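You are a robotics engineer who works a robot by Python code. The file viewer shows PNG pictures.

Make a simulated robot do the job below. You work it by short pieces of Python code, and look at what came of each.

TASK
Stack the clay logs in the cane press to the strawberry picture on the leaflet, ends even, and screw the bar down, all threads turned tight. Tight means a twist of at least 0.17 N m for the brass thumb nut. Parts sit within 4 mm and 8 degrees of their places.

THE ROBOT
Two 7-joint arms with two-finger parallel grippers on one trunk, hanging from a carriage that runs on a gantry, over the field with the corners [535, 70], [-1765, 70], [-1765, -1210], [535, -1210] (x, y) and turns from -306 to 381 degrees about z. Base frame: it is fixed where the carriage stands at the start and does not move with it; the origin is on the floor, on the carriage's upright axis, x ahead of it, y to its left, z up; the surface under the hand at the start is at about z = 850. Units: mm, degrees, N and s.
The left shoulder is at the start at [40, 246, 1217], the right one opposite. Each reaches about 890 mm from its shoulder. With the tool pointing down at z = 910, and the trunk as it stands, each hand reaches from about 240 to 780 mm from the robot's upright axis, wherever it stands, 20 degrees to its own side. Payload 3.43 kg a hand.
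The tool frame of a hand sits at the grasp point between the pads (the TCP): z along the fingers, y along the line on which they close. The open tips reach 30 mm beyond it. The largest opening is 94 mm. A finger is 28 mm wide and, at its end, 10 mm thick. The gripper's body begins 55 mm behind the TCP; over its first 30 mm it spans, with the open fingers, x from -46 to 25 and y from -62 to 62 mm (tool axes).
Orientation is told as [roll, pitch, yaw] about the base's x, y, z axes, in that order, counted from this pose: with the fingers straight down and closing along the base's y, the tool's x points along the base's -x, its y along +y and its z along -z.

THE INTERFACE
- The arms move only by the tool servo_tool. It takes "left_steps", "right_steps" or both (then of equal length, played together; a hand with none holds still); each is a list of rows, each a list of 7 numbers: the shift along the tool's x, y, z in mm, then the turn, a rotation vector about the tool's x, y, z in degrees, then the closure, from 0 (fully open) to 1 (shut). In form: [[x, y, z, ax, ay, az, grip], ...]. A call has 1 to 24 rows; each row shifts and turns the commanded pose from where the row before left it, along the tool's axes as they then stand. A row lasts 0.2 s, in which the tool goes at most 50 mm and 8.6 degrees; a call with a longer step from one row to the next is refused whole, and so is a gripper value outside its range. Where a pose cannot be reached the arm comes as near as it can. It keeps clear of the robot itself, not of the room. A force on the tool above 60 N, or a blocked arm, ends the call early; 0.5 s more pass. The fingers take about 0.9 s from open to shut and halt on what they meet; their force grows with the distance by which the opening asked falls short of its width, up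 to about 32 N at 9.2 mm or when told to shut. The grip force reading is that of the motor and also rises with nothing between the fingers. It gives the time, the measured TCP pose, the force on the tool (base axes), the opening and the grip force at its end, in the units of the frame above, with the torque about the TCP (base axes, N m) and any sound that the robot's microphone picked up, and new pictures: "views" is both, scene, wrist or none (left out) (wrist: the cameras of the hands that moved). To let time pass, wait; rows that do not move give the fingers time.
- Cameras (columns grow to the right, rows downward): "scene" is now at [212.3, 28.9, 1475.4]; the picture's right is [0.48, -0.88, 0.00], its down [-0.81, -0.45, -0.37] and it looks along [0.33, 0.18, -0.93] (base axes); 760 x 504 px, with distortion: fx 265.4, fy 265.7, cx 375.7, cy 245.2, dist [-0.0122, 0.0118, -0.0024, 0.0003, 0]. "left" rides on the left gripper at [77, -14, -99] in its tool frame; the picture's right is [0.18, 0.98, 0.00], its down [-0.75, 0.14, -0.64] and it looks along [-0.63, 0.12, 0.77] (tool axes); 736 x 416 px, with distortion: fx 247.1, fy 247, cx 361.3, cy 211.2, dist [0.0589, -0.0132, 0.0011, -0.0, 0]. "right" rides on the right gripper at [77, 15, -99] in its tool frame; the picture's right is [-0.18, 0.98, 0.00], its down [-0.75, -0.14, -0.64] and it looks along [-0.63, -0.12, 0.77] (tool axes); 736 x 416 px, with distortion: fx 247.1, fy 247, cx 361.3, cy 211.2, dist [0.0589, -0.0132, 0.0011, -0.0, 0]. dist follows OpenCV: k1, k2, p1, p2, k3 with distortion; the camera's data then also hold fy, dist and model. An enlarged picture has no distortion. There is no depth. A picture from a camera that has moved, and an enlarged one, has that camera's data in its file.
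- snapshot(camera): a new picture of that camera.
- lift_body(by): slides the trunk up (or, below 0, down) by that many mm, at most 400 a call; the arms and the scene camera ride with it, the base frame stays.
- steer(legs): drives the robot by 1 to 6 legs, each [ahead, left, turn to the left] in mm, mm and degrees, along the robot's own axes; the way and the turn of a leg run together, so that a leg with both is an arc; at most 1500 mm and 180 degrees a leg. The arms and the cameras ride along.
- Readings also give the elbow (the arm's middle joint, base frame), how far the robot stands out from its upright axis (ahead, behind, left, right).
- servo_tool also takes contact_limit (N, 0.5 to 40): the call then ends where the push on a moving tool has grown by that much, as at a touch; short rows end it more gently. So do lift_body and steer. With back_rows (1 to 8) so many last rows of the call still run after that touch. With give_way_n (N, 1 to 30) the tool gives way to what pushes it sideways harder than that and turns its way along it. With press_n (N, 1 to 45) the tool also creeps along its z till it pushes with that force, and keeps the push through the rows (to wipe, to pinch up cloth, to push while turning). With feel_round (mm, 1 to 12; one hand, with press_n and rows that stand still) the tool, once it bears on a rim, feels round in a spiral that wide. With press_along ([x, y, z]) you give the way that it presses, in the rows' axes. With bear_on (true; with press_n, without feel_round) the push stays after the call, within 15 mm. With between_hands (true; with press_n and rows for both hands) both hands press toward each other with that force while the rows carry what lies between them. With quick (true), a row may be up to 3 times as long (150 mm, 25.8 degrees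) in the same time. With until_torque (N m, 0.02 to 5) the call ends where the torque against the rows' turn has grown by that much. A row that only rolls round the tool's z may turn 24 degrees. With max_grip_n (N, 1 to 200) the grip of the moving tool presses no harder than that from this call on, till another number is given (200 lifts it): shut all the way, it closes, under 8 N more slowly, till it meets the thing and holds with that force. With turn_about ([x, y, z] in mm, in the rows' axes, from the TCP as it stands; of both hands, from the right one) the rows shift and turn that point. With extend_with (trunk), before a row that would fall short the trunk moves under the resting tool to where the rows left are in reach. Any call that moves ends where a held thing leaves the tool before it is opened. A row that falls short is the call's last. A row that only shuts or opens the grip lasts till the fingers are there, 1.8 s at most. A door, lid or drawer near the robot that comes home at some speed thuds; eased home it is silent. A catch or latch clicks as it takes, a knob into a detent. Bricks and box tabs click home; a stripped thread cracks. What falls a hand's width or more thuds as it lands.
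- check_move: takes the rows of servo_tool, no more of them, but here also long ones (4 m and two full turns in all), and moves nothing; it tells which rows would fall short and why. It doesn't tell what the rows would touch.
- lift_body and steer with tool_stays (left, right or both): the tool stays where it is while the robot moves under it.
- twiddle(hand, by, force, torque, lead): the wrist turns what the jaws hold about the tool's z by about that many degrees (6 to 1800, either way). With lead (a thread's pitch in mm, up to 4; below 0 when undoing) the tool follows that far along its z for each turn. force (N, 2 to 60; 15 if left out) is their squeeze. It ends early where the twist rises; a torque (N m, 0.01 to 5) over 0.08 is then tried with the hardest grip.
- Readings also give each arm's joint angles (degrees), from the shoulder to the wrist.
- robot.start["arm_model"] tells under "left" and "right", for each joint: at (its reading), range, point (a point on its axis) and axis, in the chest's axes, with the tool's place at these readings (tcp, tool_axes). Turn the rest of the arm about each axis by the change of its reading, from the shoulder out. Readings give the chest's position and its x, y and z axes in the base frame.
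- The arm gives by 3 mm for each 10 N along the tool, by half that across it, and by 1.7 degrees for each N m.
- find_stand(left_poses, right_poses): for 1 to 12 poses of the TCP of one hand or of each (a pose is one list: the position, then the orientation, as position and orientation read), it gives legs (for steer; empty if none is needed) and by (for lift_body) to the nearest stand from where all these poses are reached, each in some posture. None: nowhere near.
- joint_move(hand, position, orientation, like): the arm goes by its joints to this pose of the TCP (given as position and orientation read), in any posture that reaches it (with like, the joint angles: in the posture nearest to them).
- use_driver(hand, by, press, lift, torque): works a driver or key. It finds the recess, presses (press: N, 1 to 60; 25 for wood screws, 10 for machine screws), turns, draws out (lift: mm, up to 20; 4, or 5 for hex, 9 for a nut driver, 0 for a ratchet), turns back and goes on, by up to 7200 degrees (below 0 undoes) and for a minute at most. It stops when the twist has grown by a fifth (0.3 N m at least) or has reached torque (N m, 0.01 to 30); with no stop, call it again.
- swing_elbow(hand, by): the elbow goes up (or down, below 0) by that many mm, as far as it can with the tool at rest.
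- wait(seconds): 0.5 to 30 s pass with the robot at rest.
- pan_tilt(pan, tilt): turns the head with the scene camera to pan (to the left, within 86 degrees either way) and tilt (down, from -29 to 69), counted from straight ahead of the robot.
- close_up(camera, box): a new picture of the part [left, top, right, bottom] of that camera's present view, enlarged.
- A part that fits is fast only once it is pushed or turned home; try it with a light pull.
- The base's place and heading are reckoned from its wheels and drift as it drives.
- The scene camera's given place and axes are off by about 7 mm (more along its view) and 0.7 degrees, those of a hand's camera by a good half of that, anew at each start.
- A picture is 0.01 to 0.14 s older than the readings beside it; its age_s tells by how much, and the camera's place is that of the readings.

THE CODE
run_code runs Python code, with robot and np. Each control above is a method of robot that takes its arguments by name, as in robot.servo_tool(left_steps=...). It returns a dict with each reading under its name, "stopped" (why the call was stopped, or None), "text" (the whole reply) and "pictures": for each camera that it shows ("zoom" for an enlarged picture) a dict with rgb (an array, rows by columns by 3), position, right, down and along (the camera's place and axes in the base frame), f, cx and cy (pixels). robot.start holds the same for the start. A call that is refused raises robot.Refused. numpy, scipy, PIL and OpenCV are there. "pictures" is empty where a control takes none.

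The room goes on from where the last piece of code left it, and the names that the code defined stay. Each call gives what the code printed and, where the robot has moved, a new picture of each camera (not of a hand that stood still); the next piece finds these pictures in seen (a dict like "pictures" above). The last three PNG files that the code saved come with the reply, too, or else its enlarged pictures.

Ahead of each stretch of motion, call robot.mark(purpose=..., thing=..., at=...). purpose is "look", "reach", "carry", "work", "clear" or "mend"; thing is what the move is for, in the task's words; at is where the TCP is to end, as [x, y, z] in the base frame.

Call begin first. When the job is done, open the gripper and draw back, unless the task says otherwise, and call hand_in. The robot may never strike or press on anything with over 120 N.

Request:
begin()

```text
The code runs in /workdir/runs/start0.
clock: 0.0
left_position: [530.5, 361.4, 1289.8]
left_orientation: [0.0, 0.0, 0.0]
left_ft_force: [1.2, -0.2, 0.2]
left_moment: [0.01, 0.01, 0.01]
left_finger_gap: 94.0
left_finger_force: 0.0
left_joint angles: [147.3, -0.8, 140.5, 66.4, 83.7, 69.2, -131.2]
left_elbow: [243.4, 259.9, 1489.3]
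right_position: [383.7, -80.4, 1165.3]
right_orientation: [0.0, 0.0, 0.0]
right_ft_force: [0.6, -0.3, 0.5]
right_moment: [-0.01, 0.0, 0.01]
right_finger_gap: 94.1
right_finger_force: 0.2
right_joint angles: [153.7, 17.9, -125.6, 117.8, -50.7, 47.7, -172.5]
right_elbow: [204.4, -327.0, 1505.5]
trunk travel left (down, up): [-530.0, 251.0]
robot x, y, heading: [-4.2, 1.1, 0.1]
stands out: [584.0, 94.0, 479.0, 400.0]
chest position: [-0.4, 0.4, 1217.3]
chest axes: [[1.0, 0.0, 0.0], [0.0, 1.0, 0.0], [0.0, 0.0, 1.0]]
head pan, tilt: [28.9, 68.1]
at 0 s; pictures: scene, right, left
```

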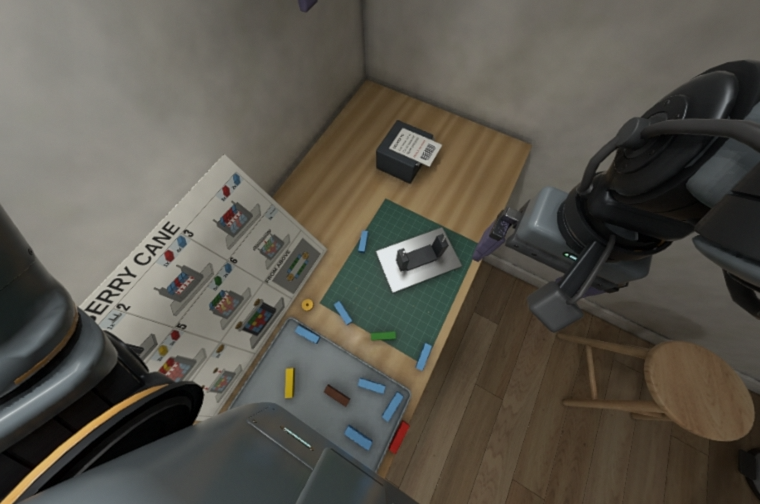

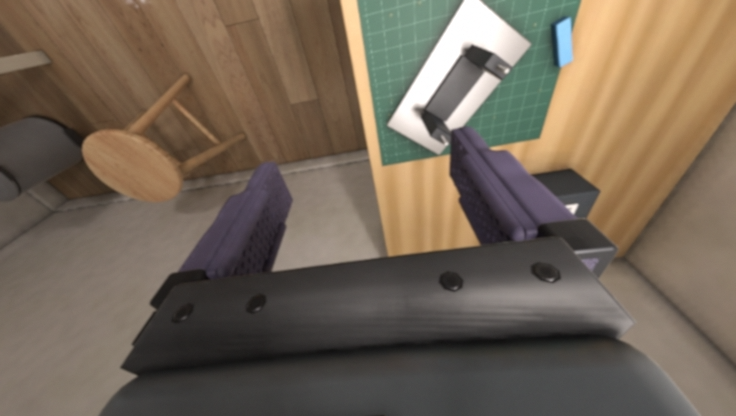

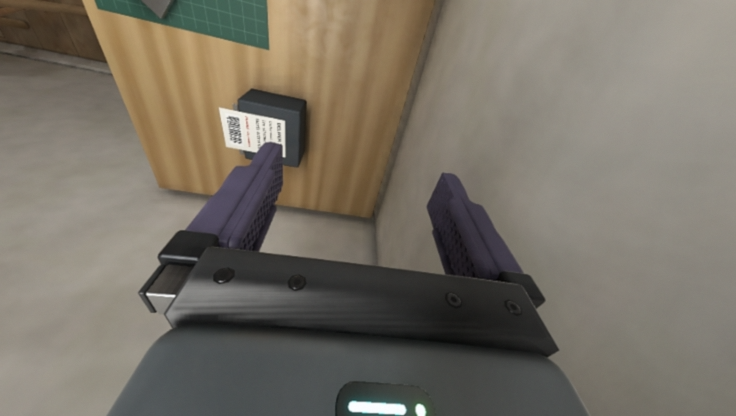

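```python
import json
print(robot.start.keys())
print({k:(v if k!='rgb' else v.shape) for k,v in robot.start['pictures']['scene'].items()})
print(robot.start['arm_model'])
from PIL import Image
r=robot.close_up(camera='scene',box=[70,140,340,420])
Image.fromarray(r['pictures']['zoom']['rgb']).save('a.png'); print(r['text'])
r=robot.close_up(camera='scene',box=[220,280,440,480])
Image.fromarray(r['pictures']['zoom']['rgb']).save('b.png')
r=robot.close_up(camera='scene',box=[350,200,480,310])
Image.fromarray(r['pictures']['zoom']['rgb']).save('c.png')
```

```text
dict_keys(['stopped', 'text', 'clock', 'left_position', 'left_orientation', 'left_ft_force', 'left_moment', 'left_finger_gap', 'left_finger_force', 'left_joint angles', 'left_elbow', 'right_position', 'right_orientation', 'right_ft_force', 'right_moment', 'right_finger_gap', 'right_finger_force', 'right_joint angles', 'right_elbow', 'trunk travel left (down, up)', 'robot x, y, heading', 'stands out', 'chest position', 'chest axes', 'head pan, tilt', 'pictures', 'arm_model'])
{'position': array([ 212.3,   28.9, 1475.4]), 'right': array([ 0.4836, -0.8753,  0.    ]), 'down': array([-0.8124, -0.4488, -0.3723]), 'along': array([ 0.3259,  0.1801, -0.9281]), 'f': 265.4, 'cx': 375.7, 'cy': 245.2, 'fy': 265.7, 'dist': array([-0.0122,  0.0118, -0.0024,  0.0003,  0.    ]), 'model': 'radial', 'age_s': 0.041, 'rgb': (504, 760, 3)}
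{'left': {'at': [147.26, -0.8, 140.5, 66.42, 83.65, 69.2, -131.23], 'range': [[-66.0, 170.0], [-23.0, 147.0], [-147.0, 147.0], [2.0, 144.0], [-84.0, 84.0], [-115.0, 115.0], [-172.0, 172.0]], 'point': [[40.0, 173.2, 0.0], [40.0, 246.2, 0.0], [95.0, 244.8, 85.5], [243.7, 261.3, 272.2], [481.8, 416.4, 290.3], [530.0, 361.5, 262.5], [530.0, 361.5, 207.5]], 'axis': [[0.0, -1.0, 0.0], [-0.8411, 0.0, 0.5408], [-0.5408, 0.0139, -0.8411], [-0.5292, 0.7716, 0.353], [-0.2341, 0.2672, -0.9348], [0.7521, 0.6591, 0.0], [0.0, -0.0001, 1.0]], 'slides': [False, False, False, False, False, False, False], 'tcp': [530.0, 361.5, 72.5], 'tool_axes': [[-1.0, 0.0001, 0.0], [0.0001, 1.0, 0.0001], [0.0, 0.0001, -1.0]]}, 'right': {'at': [153.7, 17.93, -125.57, 117.79, -50.7, 47.66, -172.46], 'range': [[-66.0, 170.0], [-23.0, 147.0], [-147.0, 147.0], [2.0, 144.0], [-84.0, 84.0], [-115.0, 115.0], [-172.0, 172.0]], 'point': [[40.0, -173.2, 0.0], [40.0, -246.2, 0.0], [82.8, -277.5, 86.7], [202.6, -326.3, 288.0], [326.2, -89.1, 190.2], [383.5, -81.6, 137.6], [383.5, -81.6, 82.6]], 'axis': [[0.0, -1.0, 0.0], [0.8965, 0.0, -0.443], [0.4215, -0.3079, 0.853], [-0.6499, 0.5534, 0.5209], [0.6677, 0.0883, 0.7392], [-0.1306, 0.9914, -0.0005], [0.0001, -0.0005, -1.0]], 'slides': [False, False, False, False, False, False, False], 'tcp': [383.5, -81.7, -52.4], 'tool_axes': [[-1.0, 0.0006, -0.0001], [0.0006, 1.0, -0.0005], [0.0001, -0.0005, -1.0]]}}
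1.80 times; it has an f, cx and cy of its own
at 0 s; pictures: a.png, b.png, c.png
```

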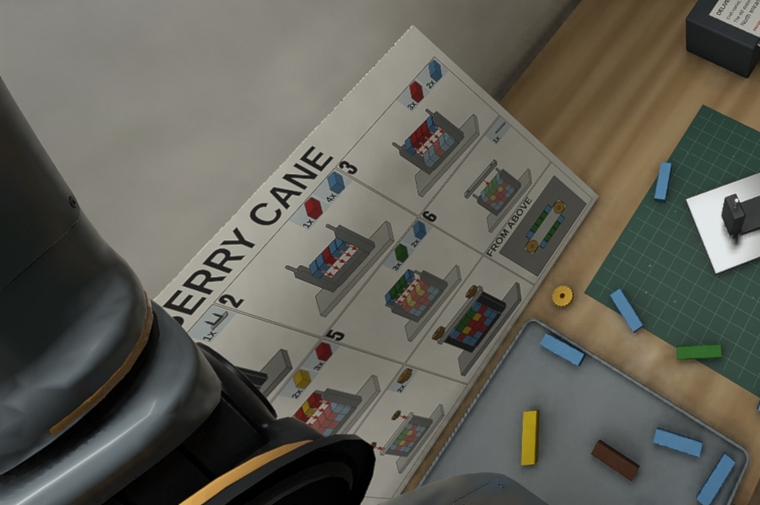

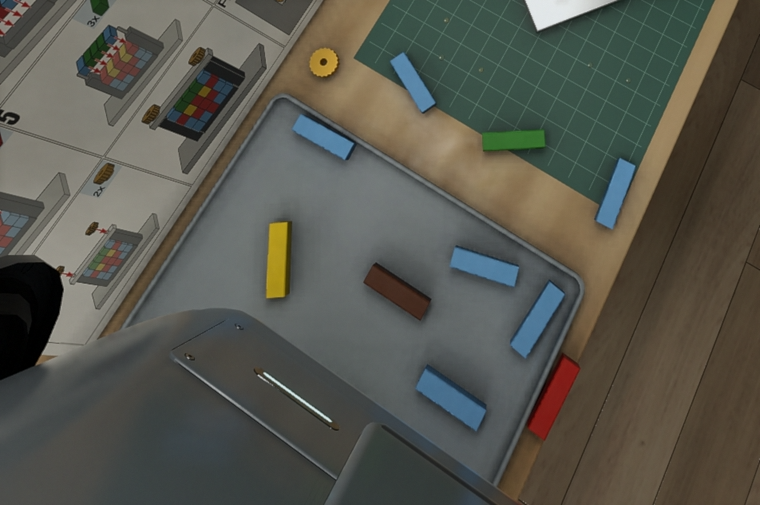

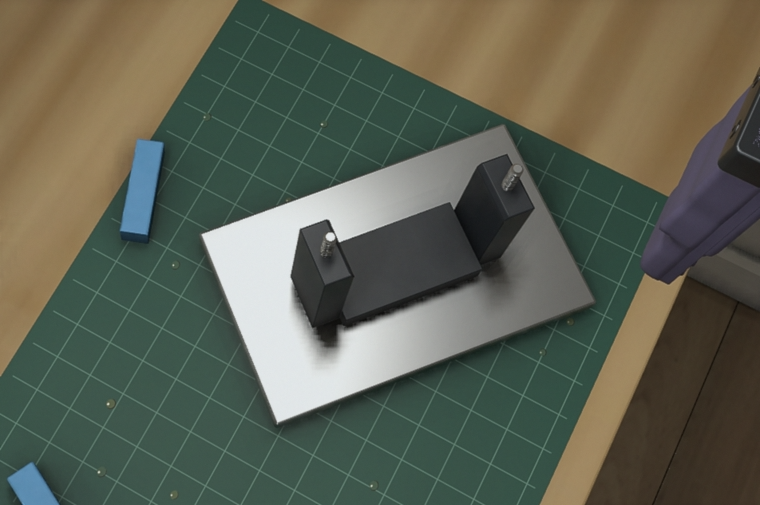

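```python
import cv2
def proj(p,P):
    P=np.asarray(P,float); d=P-p['position']
    X=d@p['right'];Y=d@p['down'];Z=d@p['along']
    x=X/Z;y=Y/Z
    if p.get('dist') is not None:
        k1,k2,p1,p2,k3=p['dist']; r2=x*x+y*y
        f=1+k1*r2+k2*r2*r2+k3*r2**3
        x,y=x*f+2*p1*x*y+p2*(r2+2*x*x), y*f+p1*(r2+2*y*y)+2*p2*x*y
    return np.stack([p['cx']+p['f']*x,p['cy']+p.get('fy',p['f'])*y],-1)
def ray(p,uv):
    uv=np.asarray(uv,float).reshape(-1,1,2)
    K=np.array([[p['f'],0,p['cx']],[0,p.get('fy',p['f']),p['cy']],[0,0,1]])
    D=np.array(p['dist']) if p.get('dist') is not None else np.zeros(5)
    n=cv2.undistortPointsIter(uv,K,D,None,None,(3,50,1e-9)).reshape(-1,2)
    d=n[:,:1]*p['right']+n[:,1:]*p['down']+p['along']
    return d/np.linalg.norm(d,axis=1,keepdims=True)
def bp(p,uv,z):
    d=ray(p,uv); t=(z-p['position'][2])/d[:,2]
    r=p['position']+d*t[:,None]
    return r[0] if np.ndim(uv)==1 else r
def ortho(p,x0,x1,y0,y1,z,s=1.0,grid=50):
    xs=np.arange(x0,x1,1/s); ys=np.arange(y1,y0,-1/s)
    X,Y=np.meshgrid(xs,ys); P=np.stack([X,Y,np.full_like(X,z)],-1)
    uv=proj(p,P).astype(np.float32)
    im=cv2.remap(p['rgb'],uv[...,0],uv[...,1],cv2.INTER_CUBIC)
    if grid:
        for x in range(int(np.ceil(x0/grid)*grid),int(x1),grid):
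            u=int((x-x0)*s); cv2.line(im,(u,0),(u,8),(255,255,0),1); cv2.putText(im,str(x),(u-12,20),0,0.35,(255,255,0),1)
        for y in range(int(np.ceil(y0/grid)*grid),int(y1),grid):
            v=int((y1-y)*s); cv2.line(im,(0,v),(8,v),(255,255,0),1); cv2.putText(im,str(y),(10,v+4),0,0.35,(255,255,0),1)
    return im
def save(im,n): Image.fromarray(np.ascontiguousarray(im)).save(n)
p0=robot.start['pictures']['scene']
save(ortho(p0,-300,1000,-200,800,850,0.9,100),'a.png')
print(r['pictures']['zoom'].keys())
```

```text
dict_keys(['position', 'right', 'down', 'along', 'f', 'cx', 'cy', 'age_s', 'rgb'])
at 0 s; pictures: a.png
```

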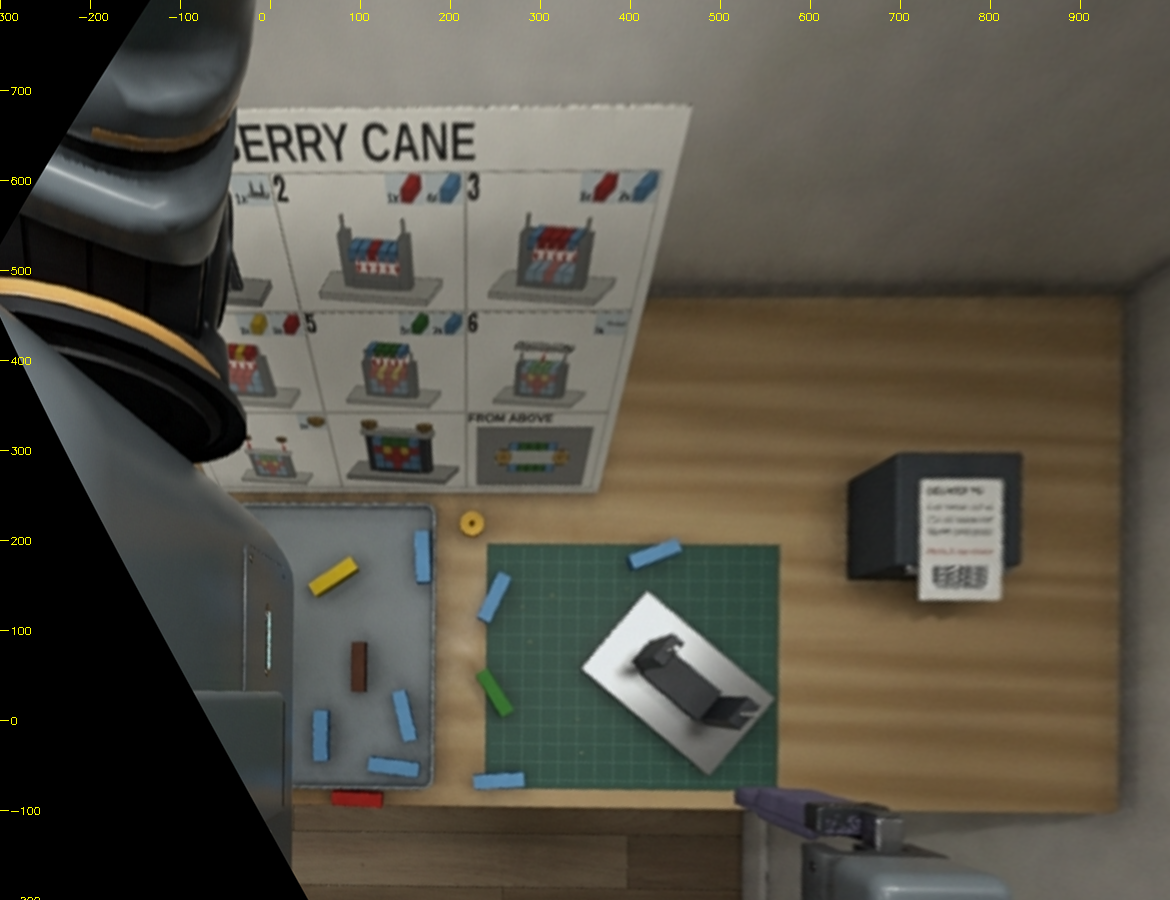

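```python
robot.mark(purpose="reach",thing="clay logs and cane press",at=[260,-70,1165])
d=np.array([180,-300.]); v=np.pi/4*np.array([d[0]+d[1],-d[0]+d[1]])
r=robot.steer(legs=[[0,-150,0],[float(v[0]),float(v[1]),90]])
print(r['text'])
r=robot.pan_tilt(pan=0,tilt=60)
print(r['text'])
```

```text
clock: 5.0
left_position: [-166.0, 87.2, 1289.5]
left_orientation: [-0.1, -0.1, 87.9]
left_ft_force: [-0.6, 0.3, -0.6]
left_moment: [0.01, 0.02, 0.02]
left_finger_gap: 94.0
left_finger_force: 0.1
left_joint angles: [147.3, -0.8, 140.5, 66.5, 83.7, 69.1, -131.3]
left_elbow: [-76.9, -201.3, 1487.0]
right_position: [272.0, -74.7, 1165.5]
right_orientation: [-0.1, 0.0, 87.8]
right_ft_force: [0.1, -0.7, 0.4]
right_moment: [0.0, 0.0, -0.04]
right_finger_gap: 94.1
right_finger_force: 0.1
right_joint angles: [153.7, 17.9, -125.6, 117.8, -50.7, 47.7, -172.5]
right_elbow: [509.4, -265.9, 1504.0]
trunk travel left (down, up): [-530.0, 251.0]
robot x, y, heading: [173.3, -454.0, 88.0]
stands out: [584.0, 94.0, 478.0, 400.0]
chest position: [175.2, -454.9, 1218.4]
chest axes: [[0.0372, 0.9993, -0.0005], [-0.9993, 0.0372, -0.0004], [-0.0004, 0.0005, 1.0]]
head pan, tilt: [28.9, 68.1]
cut short: leg 2
clock: 6.3
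left_position: [-165.9, 88.6, 1290.9]
left_orientation: [0.0, 0.0, 87.8]
left_ft_force: [0.0, -0.2, 0.5]
left_moment: [-0.01, 0.02, -0.03]
left_finger_gap: 94.0
left_finger_force: 0.1
left_joint angles: [147.3, -0.8, 140.5, 66.4, 83.7, 69.2, -131.2]
left_elbow: [-74.4, -199.3, 1488.2]
right_position: [271.6, -74.2, 1165.7]
right_orientation: [0.0, 0.0, 87.8]
right_ft_force: [0.4, 1.1, 0.7]
right_moment: [0.0, 0.0, 0.0]
right_finger_gap: 94.1
right_finger_force: 0.0
right_joint angles: [153.7, 17.9, -125.6, 117.8, -50.7, 47.7, -172.5]
right_elbow: [509.4, -265.9, 1504.0]
trunk travel left (down, up): [-530.0, 251.0]
robot x, y, heading: [173.0, -453.9, 87.9]
stands out: [584.0, 94.0, 479.0, 400.0]
chest position: [175.2, -454.8, 1217.1]
chest axes: [[0.038, 0.9993, 0.0], [-0.9993, 0.038, 0.0], [0.0, 0.0, 1.0]]
head pan, tilt: [0.0, 59.9]
at 6 s; pictures: scene, right, left
```

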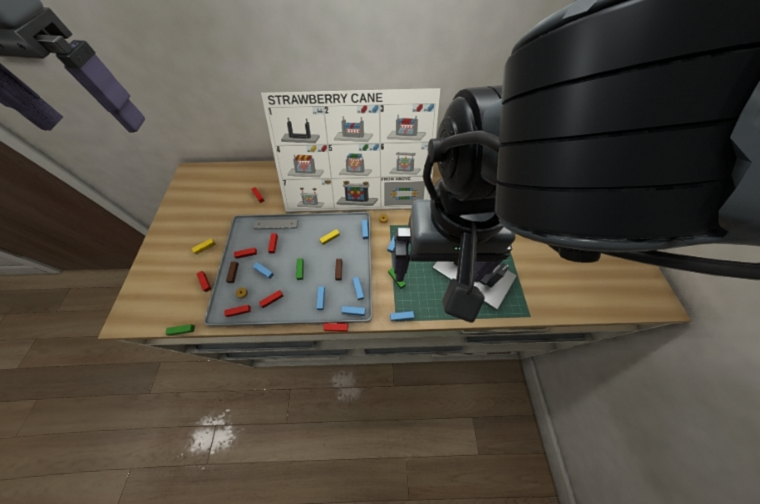

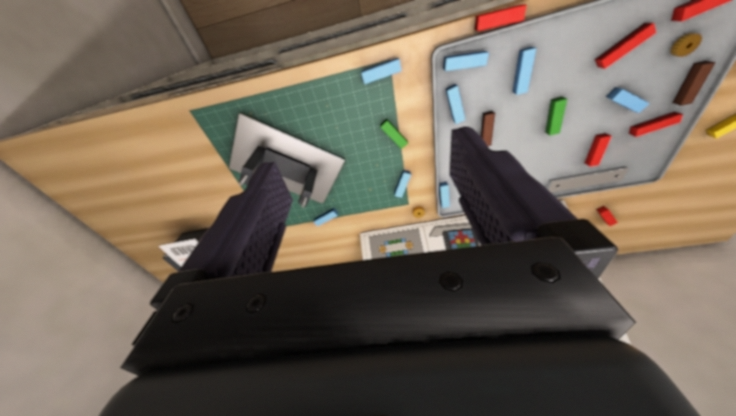

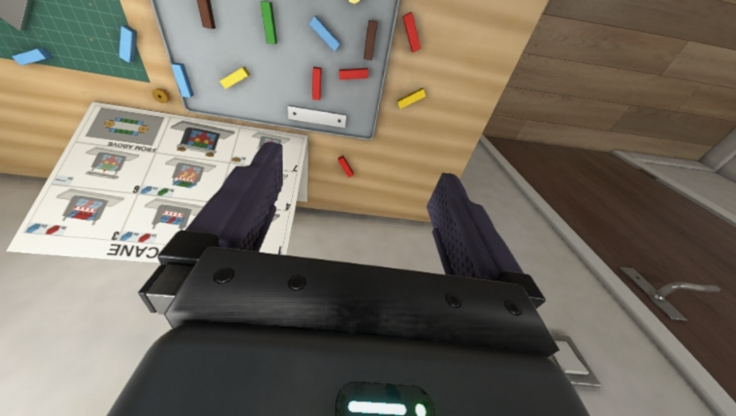

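```python
def zoom(box,cam='scene',name=None):
    p=robot.close_up(camera=cam,box=[float(b) for b in box])['pictures']['zoom']
    if name: save(p['rgb'],name)
    return p
S1=seen['scene']; L1=seen['left']; R1=seen['right']
zoom([255,85,445,215],name='a.png')
zoom([265,100,385,180],name='b.png')
zoom([325,135,445,215],name='c.png')
```

```text
at 6 s; pictures: a.png, b.png, c.png
```

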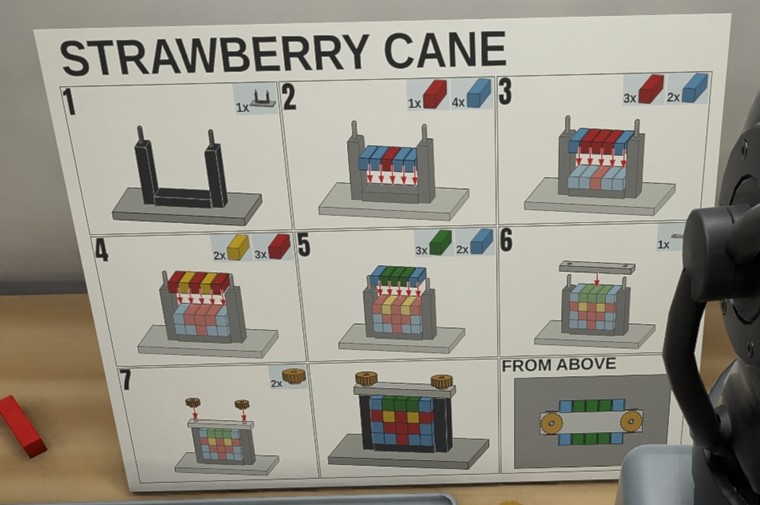

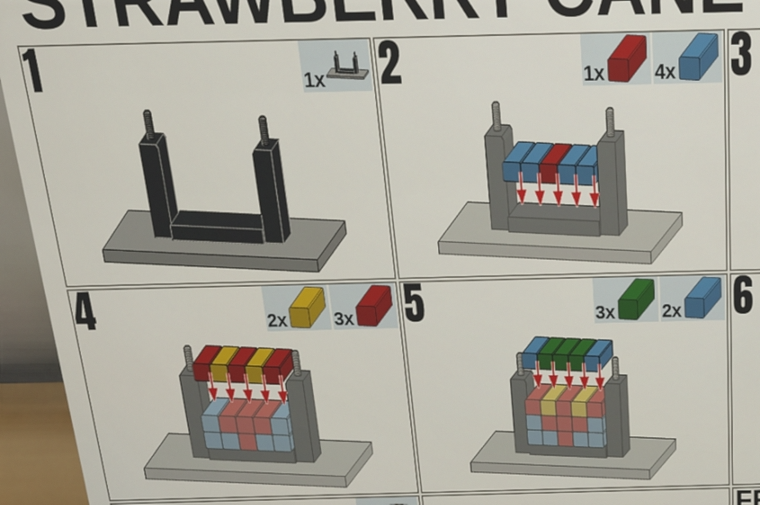

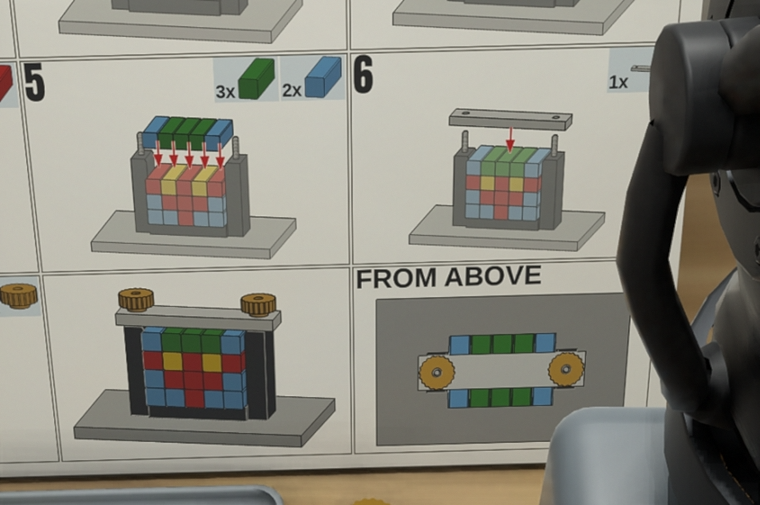

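```python
zoom([330,176,384,212],name='a.png')
Z1=zoom([150,170,430,350])
save(ortho(Z1,-450,320,-130,400,857,1.6,50),'b.png')
zoom([215,205,335,285],name='c.png')
```

```text
at 6 s; pictures: a.png, b.png, c.png
```

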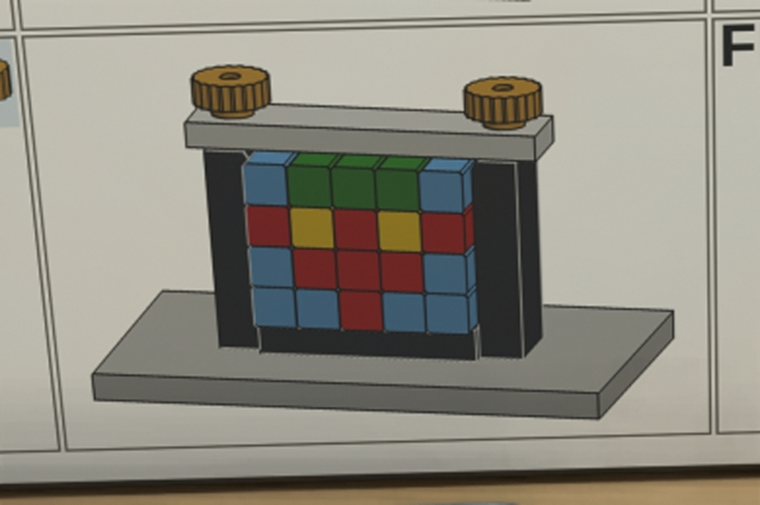

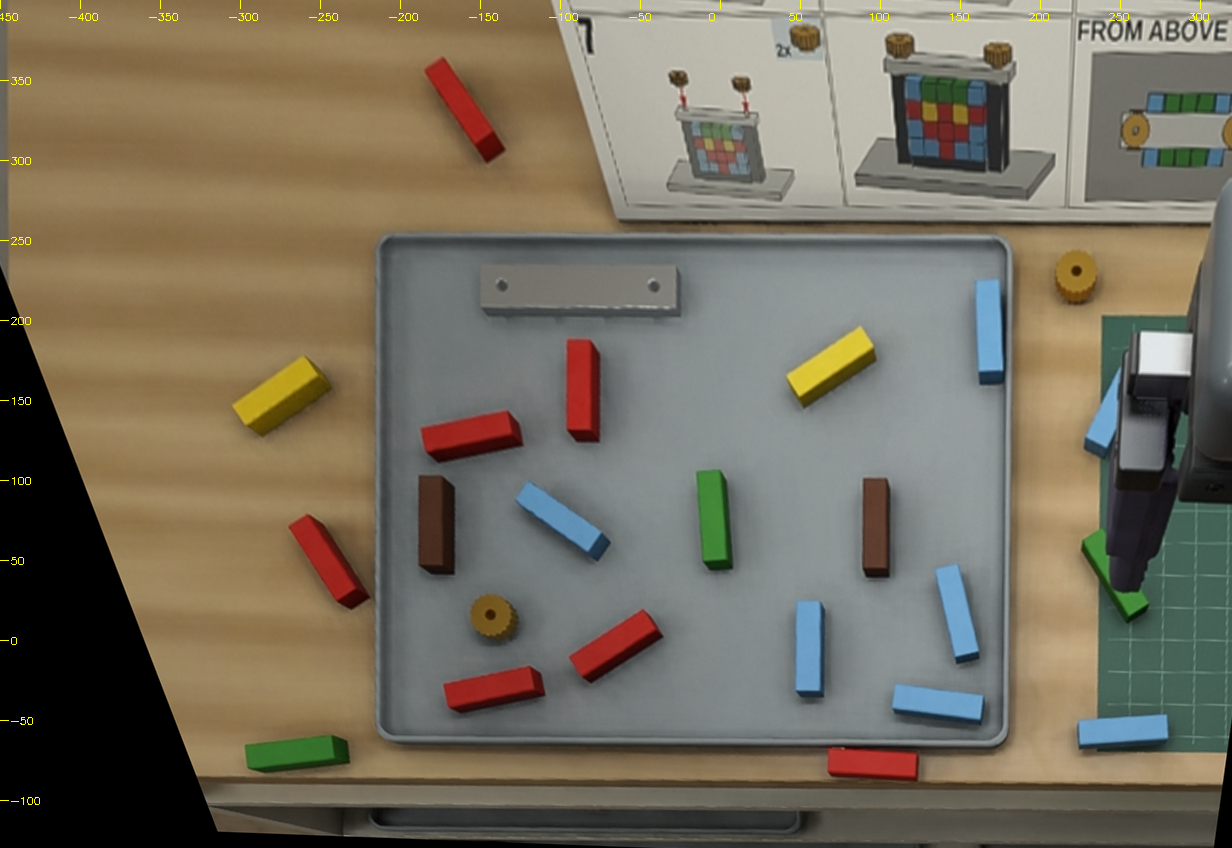

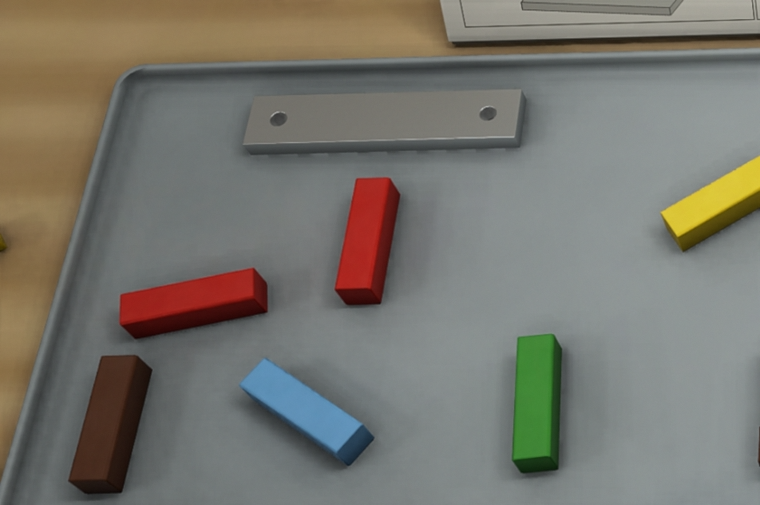

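```python
import time
zoom([0,0,190,150],name='a.png')
zoom([180,120,540,300],cam='left',name='b.png')
zoom([200,90,380,230],cam='right',name='c.png')
```

```text
at 6 s; pictures: a.png, b.png, c.png
```

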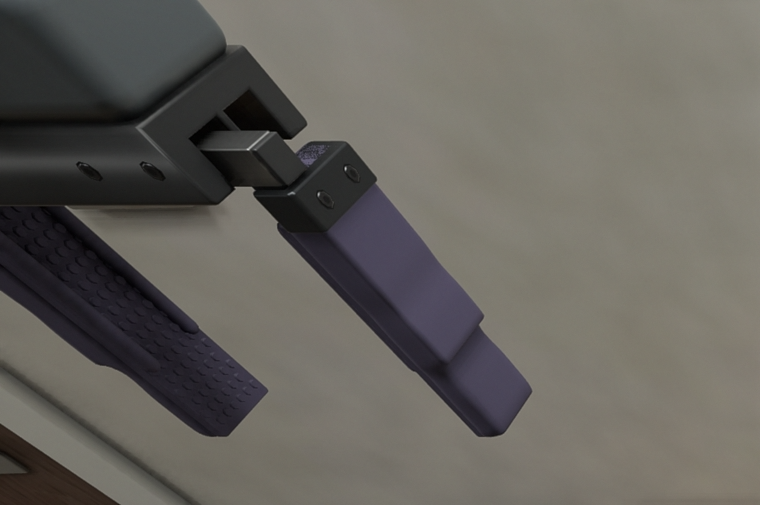

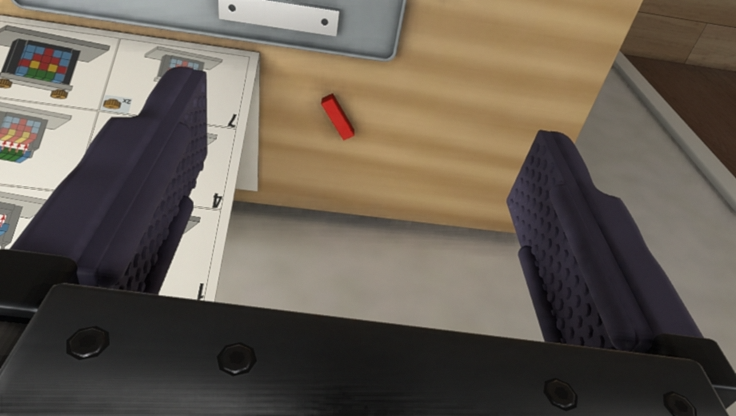

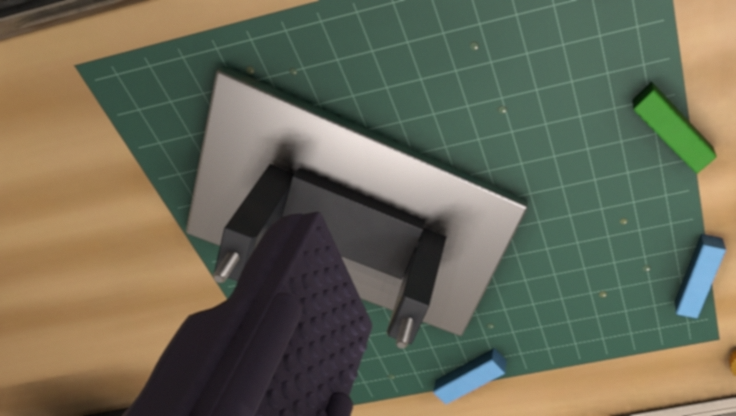

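```python
from scipy.spatial.transform import Rotation as Rot
R0=np.diag([-1.,1,-1])
def Rof(o): return Rot.from_euler('xyz',o,degrees=True).as_matrix()@R0
def oof(R): return Rot.from_matrix(R@R0.T).as_euler('xyz',degrees=True)
last=r
def pose(rd,h='left'): return np.array(rd[h+'_position'],float),Rof(rd[h+'_orientation'])
tp,tR=pose(r)
for h,pp in (('left',L1),('right',R1)):
    tp,tR=pose(r,h)
    print(h,tR.T@(pp['position']-tp),tR.T@pp['right'],tR.T@pp['down'],tR.T@pp['along'])
def draw(im,p,pts,col=(255,255,0),closed=True):
    uv=proj(p,np.array(pts,float))
    cv2.polylines(im,[np.round(uv*16).astype(np.int32)],closed,col,1,cv2.LINE_AA,4)
tp,tR=pose(r)
for nm,box,s in (('a.png',[220,130,330,220],-1),('b.png',[400,160,510,250],1)):
    p=zoom(box,cam='left'); im=p['rgb'].copy()
    draw(im,p,[tp+tR@np.array(q) for q in [(14,s*47,0),(14,s*47,30),(-14,s*47,30),(-14,s*47,0)]])
    draw(im,p,[tp+tR@np.array(q) for q in [(14,s*47,30),(14,s*57,30),(14,s*57,0)]],(0,255,255),False)
    save((255*(im/255.)**0.6).astype(np.uint8),nm)
p=zoom([0,40,160,146]); im=p['rgb'].copy()
for s in (-1,1):
    draw(im,p,[tp+tR@np.array(q) for q in [(14,s*47,0),(14,s*47,30),(-14,s*47,30),(-14,s*47,0)]])
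    draw(im,p,[tp+tR@np.array(q) for q in [(14,s*57,0),(14,s*57,30),(-14,s*57,30),(-14,s*57,0)]],(0,255,255))
save((255*(im/255.)**0.6).astype(np.uint8),'c.png')
```

```text
left [ 78.18901537 -14.81242299 -97.9       ] [ 1.83969372e-01  9.82962344e-01 -2.00000000e-04] [-0.75374525  0.14093851 -0.6418    ] [-0.63092734  0.11820705  0.7667    ]
right [ 76.34669968  15.38055422 -99.6       ] [-1.84911724e-01  9.82722705e-01  5.00000000e-04] [-0.75398994 -0.14156032 -0.6414    ] [-0.63023247 -0.11899447  0.7672    ]
at 6 s; pictures: a.png, b.png, c.png
```

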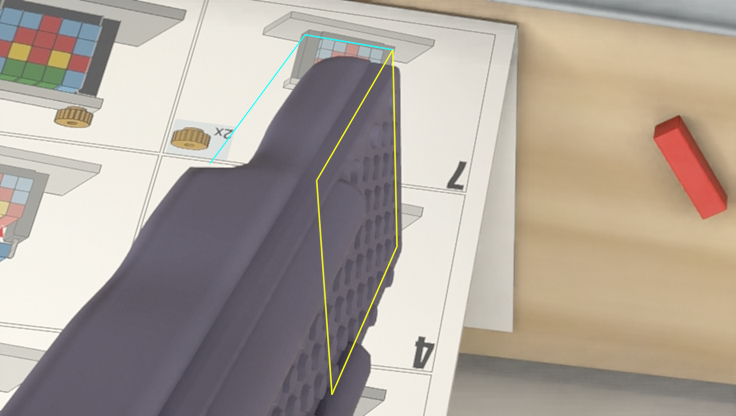

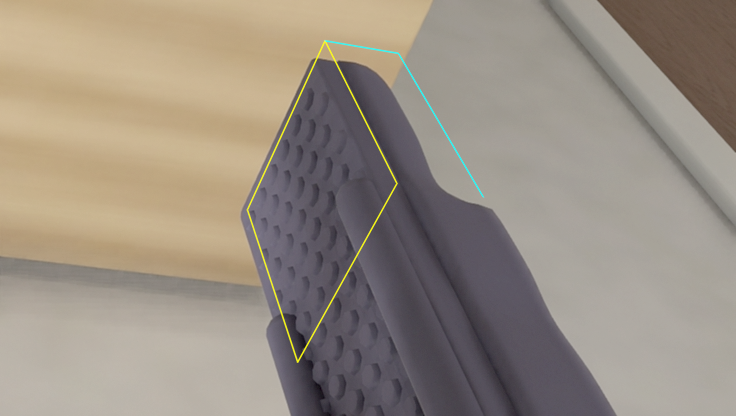

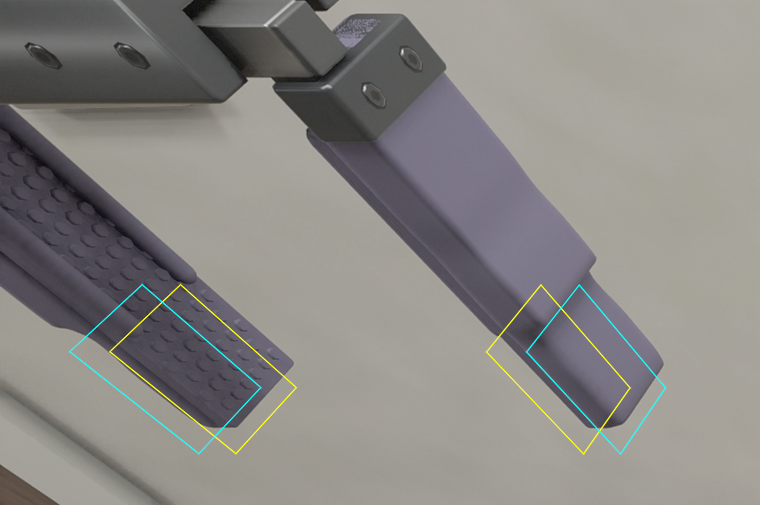

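```python
rr=robot.close_up(camera='scene',box=[0,0,100,100]); print(rr.keys()); 
rr=robot.snapshot(camera='left'); print(rr.keys(), rr['text'])
AM=robot.start['arm_model']
def fk(h,q,pts=False):
    m=AM[h]; R=np.eye(3); t=np.zeros(3); P=[];A=[]
    for i in range(7):
        a=np.array(m['axis'][i]);a=a/np.linalg.norm(a);p=np.array(m['point'][i])
        P.append(R@p+t);A.append(R@a)
        Ri=Rot.from_rotvec(a*np.radians(q[i]-m['at'][i])).as_matrix()
        t=R@(p-Ri@p)+t; R=R@Ri
    tcp=R@np.array(m['tcp'])+t; Rt=R@np.array(m['tool_axes']).T
    return (tcp,Rt,np.array(P),np.array(A)) if pts else (tcp,Rt)
for h in ('left','right'):
    t,R,P,A=fk(h,np.zeros(7),True); print(h,np.round(t),'\n',np.round(R,2),'\n',np.round(P),'\n',np.round(A,2))
from scipy.optimize import least_squares
def ik(h,p,R,q0,w=0.02):
    rg=np.array(AM[h]['range']); q0=np.clip(q0,rg[:,0]+.01,rg[:,1]-.01)
    def f(q):
        t,Rt=fk(h,q); return np.r_[t-p,Rot.from_matrix(Rt@R.T).as_rotvec()*200,w*(q-q0)]
    s=least_squares(f,q0,bounds=(rg[:,0],rg[:,1]))
    return s.x,np.linalg.norm(s.fun[:6])
def tochest(stand,p,yaw):
    Rz=Rot.from_euler('z',stand[2],degrees=True).as_matrix()
    return Rz.T@(np.array(p,float)-[stand[0],stand[1],stand[3]]),Rz.T@Rof([0,0,yaw])
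```

```text
dict_keys(['stopped', 'text', '5.08 times; it has an f, cx and cy of its own', 'pictures'])
dict_keys(['stopped', 'text', 'taken', 'pictures']) taken
left [  40.  246. -890.] 
 [[-1.  0. -0.]
 [ 0.  1.  0.]
 [ 0.  0. -1.]] 
 [[  40.  173.    0.]
 [  40.  246.    0.]
 [  40.  246. -102.]
 [  71.  246. -339.]
 [  40.  246. -622.]
 [  40.  246. -700.]
 [  40.  246. -755.]] 
 [[ 0. -1.  0.]
 [ 1.  0.  0.]
 [-0. -0.  1.]
 [ 0. -1. -0.]
 [ 1. -0.  0.]
 [ 0. -1. -0.]
 [ 0. -0.  1.]]
right [  40. -246. -890.] 
 [[-1.  0. -0.]
 [ 0.  1.  0.]
 [ 0.  0. -1.]] 
 [[  40. -173.    0.]
 [  40. -246.    0.]
 [  40. -246. -102.]
 [  71. -246. -339.]
 [  40. -246. -622.]
 [  40. -246. -700.]
 [  40. -246. -755.]] 
 [[ 0. -1.  0.]
 [-1.  0. -0.]
 [ 0. -0. -1.]
 [-0. -1.  0.]
 [-1.  0.  0.]
 [-0. -1. -0.]
 [-0.  0. -1.]]
at 6 s; pictures: 020_zoom.png
```

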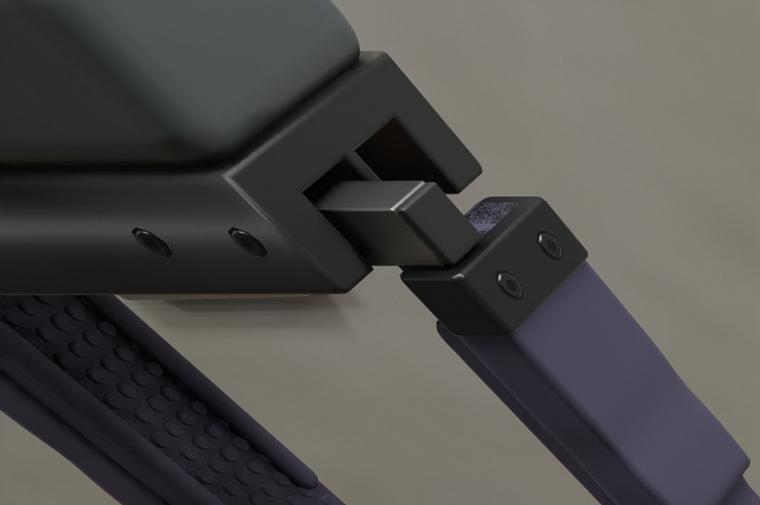

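```python
T=[('b1',-98,75,147),('b2',57,-4,90),('b3',148,18,103),('b4',137,-39,173),('b5',168,193,90),('b6',252,-57,3),('b7',247,138,65),('b8',428,185,20),
('r1',-160,333,122),('r2',-86,158,90),('r3',-155,128,11),('r4',-245,50,122),('r5',-65,-3,30),('r6',-142,-30,10),('r7',96,-77,178),
('y1',-274,153,35),('y2',70,171,33),('g1',-265,-70,5),('g2',-4,76,95),('g3',248,35,123),('bar',-88,220,90),('n1',-143,15,48),('n2',222,228,48),('press',460,40,48)]
qL=np.array(r['left_joint angles'])
np.set_printoptions(precision=1,suppress=True,linewidth=160)
for stand in [(300,-350,88,1217),(260,-380,88,1150),(330,-300,100,1217)]:
    print(stand)
    qp,e=ik('left',*tochest(stand,[460,40,950],138),qL)
    for n,x,y,a in T:
        yaw=a-90
        while yaw<48: yaw+=180
        while yaw>228: yaw-=180
        q,e=ik('left',*tochest(stand,[x,y,885],yaw),qp)
        print(n,yaw,q,round(e,1))
```

```text
(300, -350, 88, 1217)
b1 57 [  80.6  -23.    92.    90.3   84.     2.2 -172. ] 80.5
b2 180 [123.2 -23.  147.  132.4  47.   -0.9 -91. ] 33.2
b3 193 [119.9 -23.  147.  124.3  59.1   2.6 -72. ] 87.0
b4 83 [ 119.5  -23.   147.   126.9   58.5    7.8 -172. ] 99.1
b5 180 [109.5 -23.  147.   75.9  56.8  30.  -47.6] 45.2
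b6 93 [ 114.4  -23.   147.   130.    72.8   -0.8 -172. ] 160.7
b7 155 [ 93.  -23.  143.   37.   84.   48.3 -28.4] 94.2
b8 110 [ 80.  -23.  147.    2.   80.   50.6 -54.9] 51.4
r1 212 [ 90.5  19.  147.   23.4  55.   49.5 -26.2] 12.3
r2 180 [ 95.9 -19.3 110.3  91.7  71.5   5.  -70.2] 0.0
r3 101 [  89.2  -12.2  100.6   90.6   79.3   -0.9 -155.4] 0.0
r4 212 [ 93.5   1.3 105.5  95.9  74.1   1.9 -63. ] 0.0
r5 120 [ 109.2  -23.   125.4  128.4   57.7   -2.2 -157.2] 0.0
r6 100 [  80.5  -21.4   94.2  120.9   84.    -8.7 -172. ] 27.3
r7 88 [ 121.1  -23.   147.   136.1   52.2    2.  -172. ] 82.4
y1 125 [  88.3    9.8  100.8   63.5   79.8    3.2 -126.8] 0.0
y2 123 [ 116.4  -23.   147.    96.6   44.7   19.7 -123.6] 10.4
g1 95 [  75.1   -1.8   91.4  104.2   84.    -7.9 -172. ] 64.6
g2 185 [119.5 -23.  142.8 117.8  43.3   7.6 -78. ] 0.0
g3 213 [111.7 -23.  147.  103.   72.1  12.7 -32.6] 144.4
bar 180 [ 95.  -12.8 111.7  74.1  71.5  10.2 -60. ] 0.0
n1 138 [  91.6  -16.3  104.1  116.2   77.    -4.6 -139.2] 0.0
n2 138 [ 80.2  -9.7 147.    2.   84.   59.6 -36.2] 46.1
press 138 [ 72.8 -23.  147.    2.   84.   41.3 -25.3] 148.4
(260, -380, 88, 1150)
b1 57 [  98.6  -23.   104.2   89.2   84.    18.5 -172. ] 73.0
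b2 180 [134.  -23.  147.  129.6  52.4  12.6 -86.3] 56.6
b3 193 [127.6 -23.  147.  116.4  66.1  17.2 -60.3] 108.5
b4 83 [ 130.6  -23.   147.   126.9   64.6   16.7 -172. ] 113.1
b5 180 [111.3 -23.  147.   61.2  66.8  41.3 -30.8] 42.8
b6 93 [ 125.6  -23.   147.   132.2   77.4    6.  -172. ] 184.2
b7 155 [ 98.5 -23.  147.   32.4  84.   50.6 -24.1] 77.6
b8 110 [ 86.8 -23.  147.    2.   81.7  44.3 -53.1] 69.8
r1 212 [ 97.2  14.9 147.   25.1  56.9  53.4 -21.7] 19.4
r2 180 [103.9 -23.  110.8  89.8  74.8  12.8 -64.2] 0.0
r3 101 [  97.4  -17.1  100.    90.8   82.1    7.  -150.6] 0.0
r4 212 [101.8  -5.9 103.1  99.7  76.3   9.6 -59.6] 0.0
r5 120 [ 131.2  -23.   139.3  130.2   44.5   11.8 -153.2] 0.0
r6 100 [  96.7  -23.    97.3  121.9   84.     6.  -172. ] 23.2
r7 88 [ 134.5  -23.   147.   136.6   57.6   14.4 -172. ] 94.5
y1 125 [  95.7    4.5   99.1   65.8   83.6    9.1 -123.4] 0.0
y2 123 [ 121.4  -23.   147.    88.4   52.6   30.4 -114.5] 20.7
g1 95 [  89.5   -7.5   91.1  109.3   84.     6.8 -172. ] 64.1
g2 185 [130.7 -23.  147.  115.2  44.1  19.6 -73.6] 10.4
g3 213 [108.  -23.  147.   66.4  84.   35.6   8. ] 152.8
bar 180 [101.4 -15.2 111.4  69.9  76.4  16.6 -52.7] 0.0
n1 138 [ 105.4  -23.   106.9  119.2   73.8    7.2 -135.1] 0.0
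n2 138 [ 96.5 -23.  129.9  26.2  84.   37.  -41.3] 23.4
press 138 [ 80.3 -23.  147.    2.   84.   34.  -24.7] 161.8
(330, -300, 100, 1217)
b1 57 [  86.5  -23.   100.5   78.7   84.    11.9 -172. ] 90.6
b2 180 [ 122.3  -23.   147.   131.7   52.2   -1.1 -102.7] 55.8
b3 193 [118.3 -23.  147.  127.4  64.6  -1.2 -87.4] 113.2
b4 83 [ 116.5  -23.   147.   120.    64.    15.5 -172. ] 133.8
b5 180 [ 91.5 -23.  137.1  33.1  84.   43.6 -14.7] 78.2
b6 93 [ 59.4 -23.  147.    2.   84.   67.7 -77.6] 254.7
b7 155 [ 76.5 -23.  147.    5.1  84.   63.  -19. ] 112.2
b8 110 [ 76.8 -23.  147.    2.   84.   38.9 -64.9] 124.4
r1 212 [ 89.7   9.2 147.   21.7  54.1  49.3 -28.1] 18.5
r2 180 [105.6 -23.  126.8  91.7  59.1  13.5 -77.7] 0.0
r3 101 [  89.   -20.   100.2   86.9   79.4   -0.4 -155.9] 0.0
r4 212 [ 93.8  -6.3 106.6  91.3  73.7   3.4 -62.9] 0.0
r5 120 [ 118.6  -23.   139.   126.8   45.8    1.6 -162.8] 0.0
r6 100 [  83.9  -23.    96.6  112.3   84.    -3.8 -172. ] 35.6
r7 88 [ 119.1  -23.   147.   129.6   56.3   10.5 -172. ] 117.2
y1 125 [  88.2    3.1  101.1   56.4   79.8    4.6 -125.1] 0.0
y2 123 [ 112.9  -23.   147.    87.1   55.1   24.6 -125.3] 47.5
g1 95 [  76.1   -7.9   89.4   98.3   84.    -6.6 -172. ] 63.0
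g2 185 [120.8 -23.  147.  114.4  45.1  10.5 -85.5] 20.9
g3 213 [111.1 -23.  147.  116.3  76.8   1.3 -59.5] 178.5
bar 180 [ 80.2  12.8 147.    2.   84.   56.  -28.9] 50.6
n1 138 [  95.4  -23.   108.7  113.4   72.8   -1.9 -141.3] 0.0
n2 138 [ 79.5 -18.9 147.    2.   84.   61.5 -38.9] 49.9
press 138 [ 66.4 -23.  147.    2.   84.   33.6 -39.7] 213.1
at 6 s; pictures: none, as the robot has not moved
```

```python
def ik2(h,p,R,q0=None):
    rg=np.array(AM[h]['range']); mid=rg.mean(1); half=(rg[:,1]-rg[:,0])/2
    if q0 is None: q0=np.array([20,30,0,70,0,-80,0.])
    q0=np.clip(q0,rg[:,0]+.01,rg[:,1]-.01)
    def f(q):
        t,Rt=fk(h,q); return np.r_[t-p,Rot.from_matrix(Rt@R.T).as_rotvec()*200,1.0*((q-mid)/half)**3]
    s=least_squares(f,q0,bounds=(rg[:,0],rg[:,1]),max_nfev=80)
    return s.x,np.linalg.norm(s.fun[:6])
for h,stand in [('left',(300,-380,88,1300)),('right',(-120,-380,88,1300))]:
    print(h,stand)
    for n,x,y,a in T:
        yaw=a-90
        while yaw<0: yaw+=180
        while yaw>180: yaw-=180
        pc,Rc=tochest(stand,[x,y,885],yaw)
        q,e=ik2(h,pc,Rc)
        print(n,yaw,q,round(e,1),fk(h,q,True)[2][3]+[0,0,stand[3]])
```

```text
left (300, -380, 88, 1300)
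b1 57 [   7.6    8.    16.2  101.7   14.8 -111.9  -61.9] 0.0 [113.8 301.9 972.5]
b2 0 [  -7.3    8.7   -7.1  121.1   19.2 -114.   -97.5] 0.0 [ 28.1 293.9 963.3]
b3 13 [   0.4    8.   -21.5  115.3   18.9 -114.   -70.7] 0.0 [ 71.5 281.9 963. ]
b4 83 [  -8.1   12.8  -23.5  124.9   21.2 -113.7    0.7] 0.0 [ 21.3 309.4 966.1]
b5 0 [  27.    -2.7  -14.5   77.9   15.9 -105.3  -89.2] 0.0 [ 220.4  222.3 1012.4]
b6 93 [  -0.3    9.5  -41.8  119.5   17.1 -113.9   31.4] 0.0 [ 61.6 281.5 962.2]
b7 155 [  22.9   -3.4  -28.5   84.7   25.9 -108.3   69.9] 0.0 [ 196.8  211.1 1000. ]
b8 110 [ 51.5 -22.8 -20.9  31.4 -39.5 -85.2  91.9] 0.0 [ 299.2  104.7 1130.9]
r1 32 [ 65.2  18.2   8.3  10.2   0.  -72.3 -76. ] 23.1 [ 343.7  356.6 1193.4]
r2 0 [  21.2    5.9   18.7   85.4   -4.8 -107.3 -102.9] 0.0 [189.  291.  997.4]
r3 101 [  18.5   11.1   21.1   86.2   10.6 -107.8  -20.6] 0.0 [172.5 322.6 996. ]
r4 32 [  14.2   11.1   39.7   91.1   -2.4 -109.   -94.7] 0.0 [143.7 330.8 987.1]
r5 120 [  -6.4    7.7   12.3  117.3   22.  -114.2    0.3] 0.0 [ 33.1 298.2 963.8]
r6 100 [  -6.2    6.4   25.9  115.5   21.1 -114.1  -32.7] 0.0 [ 31.6 297.6 963.7]
r7 88 [ -16.5   17.1  -19.6  131.7   26.8 -112.3   -1.1] 0.0 [-24.4 336.2 978.2]
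y1 125 [ 31.8  21.5  22.8  61.   29.2 -99.7 -22.5] 0.0 [ 228.2  381.7 1051. ]
y2 123 [  21.5    3.7   -7.2   86.4   19.5 -108.3   21.8] 0.0 [192.6 264.  996.4]
g1 95 [   0.8    7.6   47.8  106.    11.7 -112.6  -52. ] 0.0 [ 65.5 313.8 967.4]
g2 5 [   5.4    5.5    4.5  106.3   13.2 -112.7 -100.2] 0.0 [102.8 281.3 967.4]
g3 33 [   9.4    2.9  -34.3  105.6   20.  -113.   -39.8] 0.0 [120.7 245.9 969.4]
bar 0 [  33.4    8.    21.6   66.8  -27.  -102.   -83.8] 0.0 [ 248.   304.8 1037.1]
n1 138 [   0.7    7.5   24.5  108.6   16.9 -113.2    9.6] 0.0 [ 72.2 303.6 966.1]
n2 138 [  35.5   -8.2  -16.8   63.3   18.9 -100.1   49.7] 0.0 [ 258.4  189.1 1045.3]
press 138 [  23.3  -19.2  -48.1   73.8   22.2 -104.2   79.2] 0.0 [ 182.8  112.6 1021.5]
right (-120, -380, 88, 1300)
b1 57 [  18.4   -4.2  -38.2   91.4   24.  -110.1   46. ] 0.0 [ 169.5 -201.9  988.4]
b2 0 [  -0.4    9.8  -23.8  117.    22.  -114.2   91.9] 0.0 [  66.5 -291.6  963.8]
b3 13 [  -0.5    8.3   -8.1  114.3   20.5 -114.    64.3] 0.0 [  68.1 -291.1  963.8]
b4 83 [  -9.6   11.3  -10.8  123.9   23.  -113.9   -3.5] 0.0 [  14.7 -306.8  966.1]
b5 0 [  28.7    3.5   -5.8   75.4   23.3 -104.9   68.9] 0.0 [ 229.7 -263.7 1018.1]
b6 93 [ -11.9    8.4    9.5  122.7   25.2 -114.2  -35.9] 0.0 [   1.3 -300.7  966.3]
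b7 155 [  19.9    6.     7.2   87.3   10.2 -108.1  -85.5] 0.0 [ 183.7 -285.5  994.1]
b8 110 [ 43.6  23.5  24.5  42.8 -48.8 -91.7  -6.6] 0.0 [ 271.3 -393.1 1098.3]
r1 32 [ 64.8 -22.7 -10.3  10.2  -0.  -67.3  80.9] 52.9 [ 333.9 -110.  1195.7]
r2 0 [  29.4   -9.9  -31.5   72.5   30.8 -104.5   90.1] 0.0 [ 225.6 -171.9 1024.7]
r3 101 [  27.5  -14.4  -35.9   72.3   23.  -103.8    2.6] 0.0 [ 212.2 -144.3 1024.7]
r4 32 [  23.2  -18.5  -48.5   74.7   23.8 -104.7   83.7] 0.0 [ 182.9 -116.6 1019.7]
r5 120 [   7.1    3.8  -39.5  109.2   19.  -113.4  -10.4] 0.0 [ 106.  -248.7  966.2]
r6 100 [   9.8   -0.4  -50.1  105.    18.9 -112.8   20.1] 0.0 [ 117.6 -219.6  969.7]
r7 88 [ -13.7   15.5  -20.1  129.5   24.6 -112.9    0.6] 0.0 [  -9.6 -326.4  973. ]
y1 125 [ 53.6 -23.  -37.4  32.  -64.2 -69.7  67.5] 24.9 [ 300.   -96.3 1139.5]
y2 123 [  25.3   -0.3  -15.8   81.    22.8 -106.8  -42.4] 0.0 [ 212.2 -236.  1006.7]
g1 95 [  13.6  -12.5  -62.1   91.5   19.1 -109.7   37.6] 0.0 [ 130.8 -146.1  987.7]
g2 5 [  13.9    2.4  -29.    99.2   23.9 -112.1   88.5] 0.0 [ 148.2 -245.2  977.4]
g3 33 [   3.2    7.6    7.5  108.    18.2 -113.2   30.2] 0.0 [  89.8 -294.9  966.9]
bar 0 [ 39.  -15.2 -20.4  54.8  14.7 -96.4  98.7] 0.0 [ 266.8 -146.7 1066.6]
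n1 138 [  14.3   -3.8  -46.7   97.5   21.8 -111.5  -24.1] 0.0 [ 144.  -201.2  979.1]
n2 138 [  35.8    4.6    2.6   63.8   12.7 -100.   -67.3] 0.0 [ 262.7 -274.6 1044.3]
press 138 [  18.    13.3   37.3   85.    -2.5 -107.2  -86.9] 0.0 [ 164.1 -342.6  998.2]
at 6 s; pictures: none, as the robot has not moved
```

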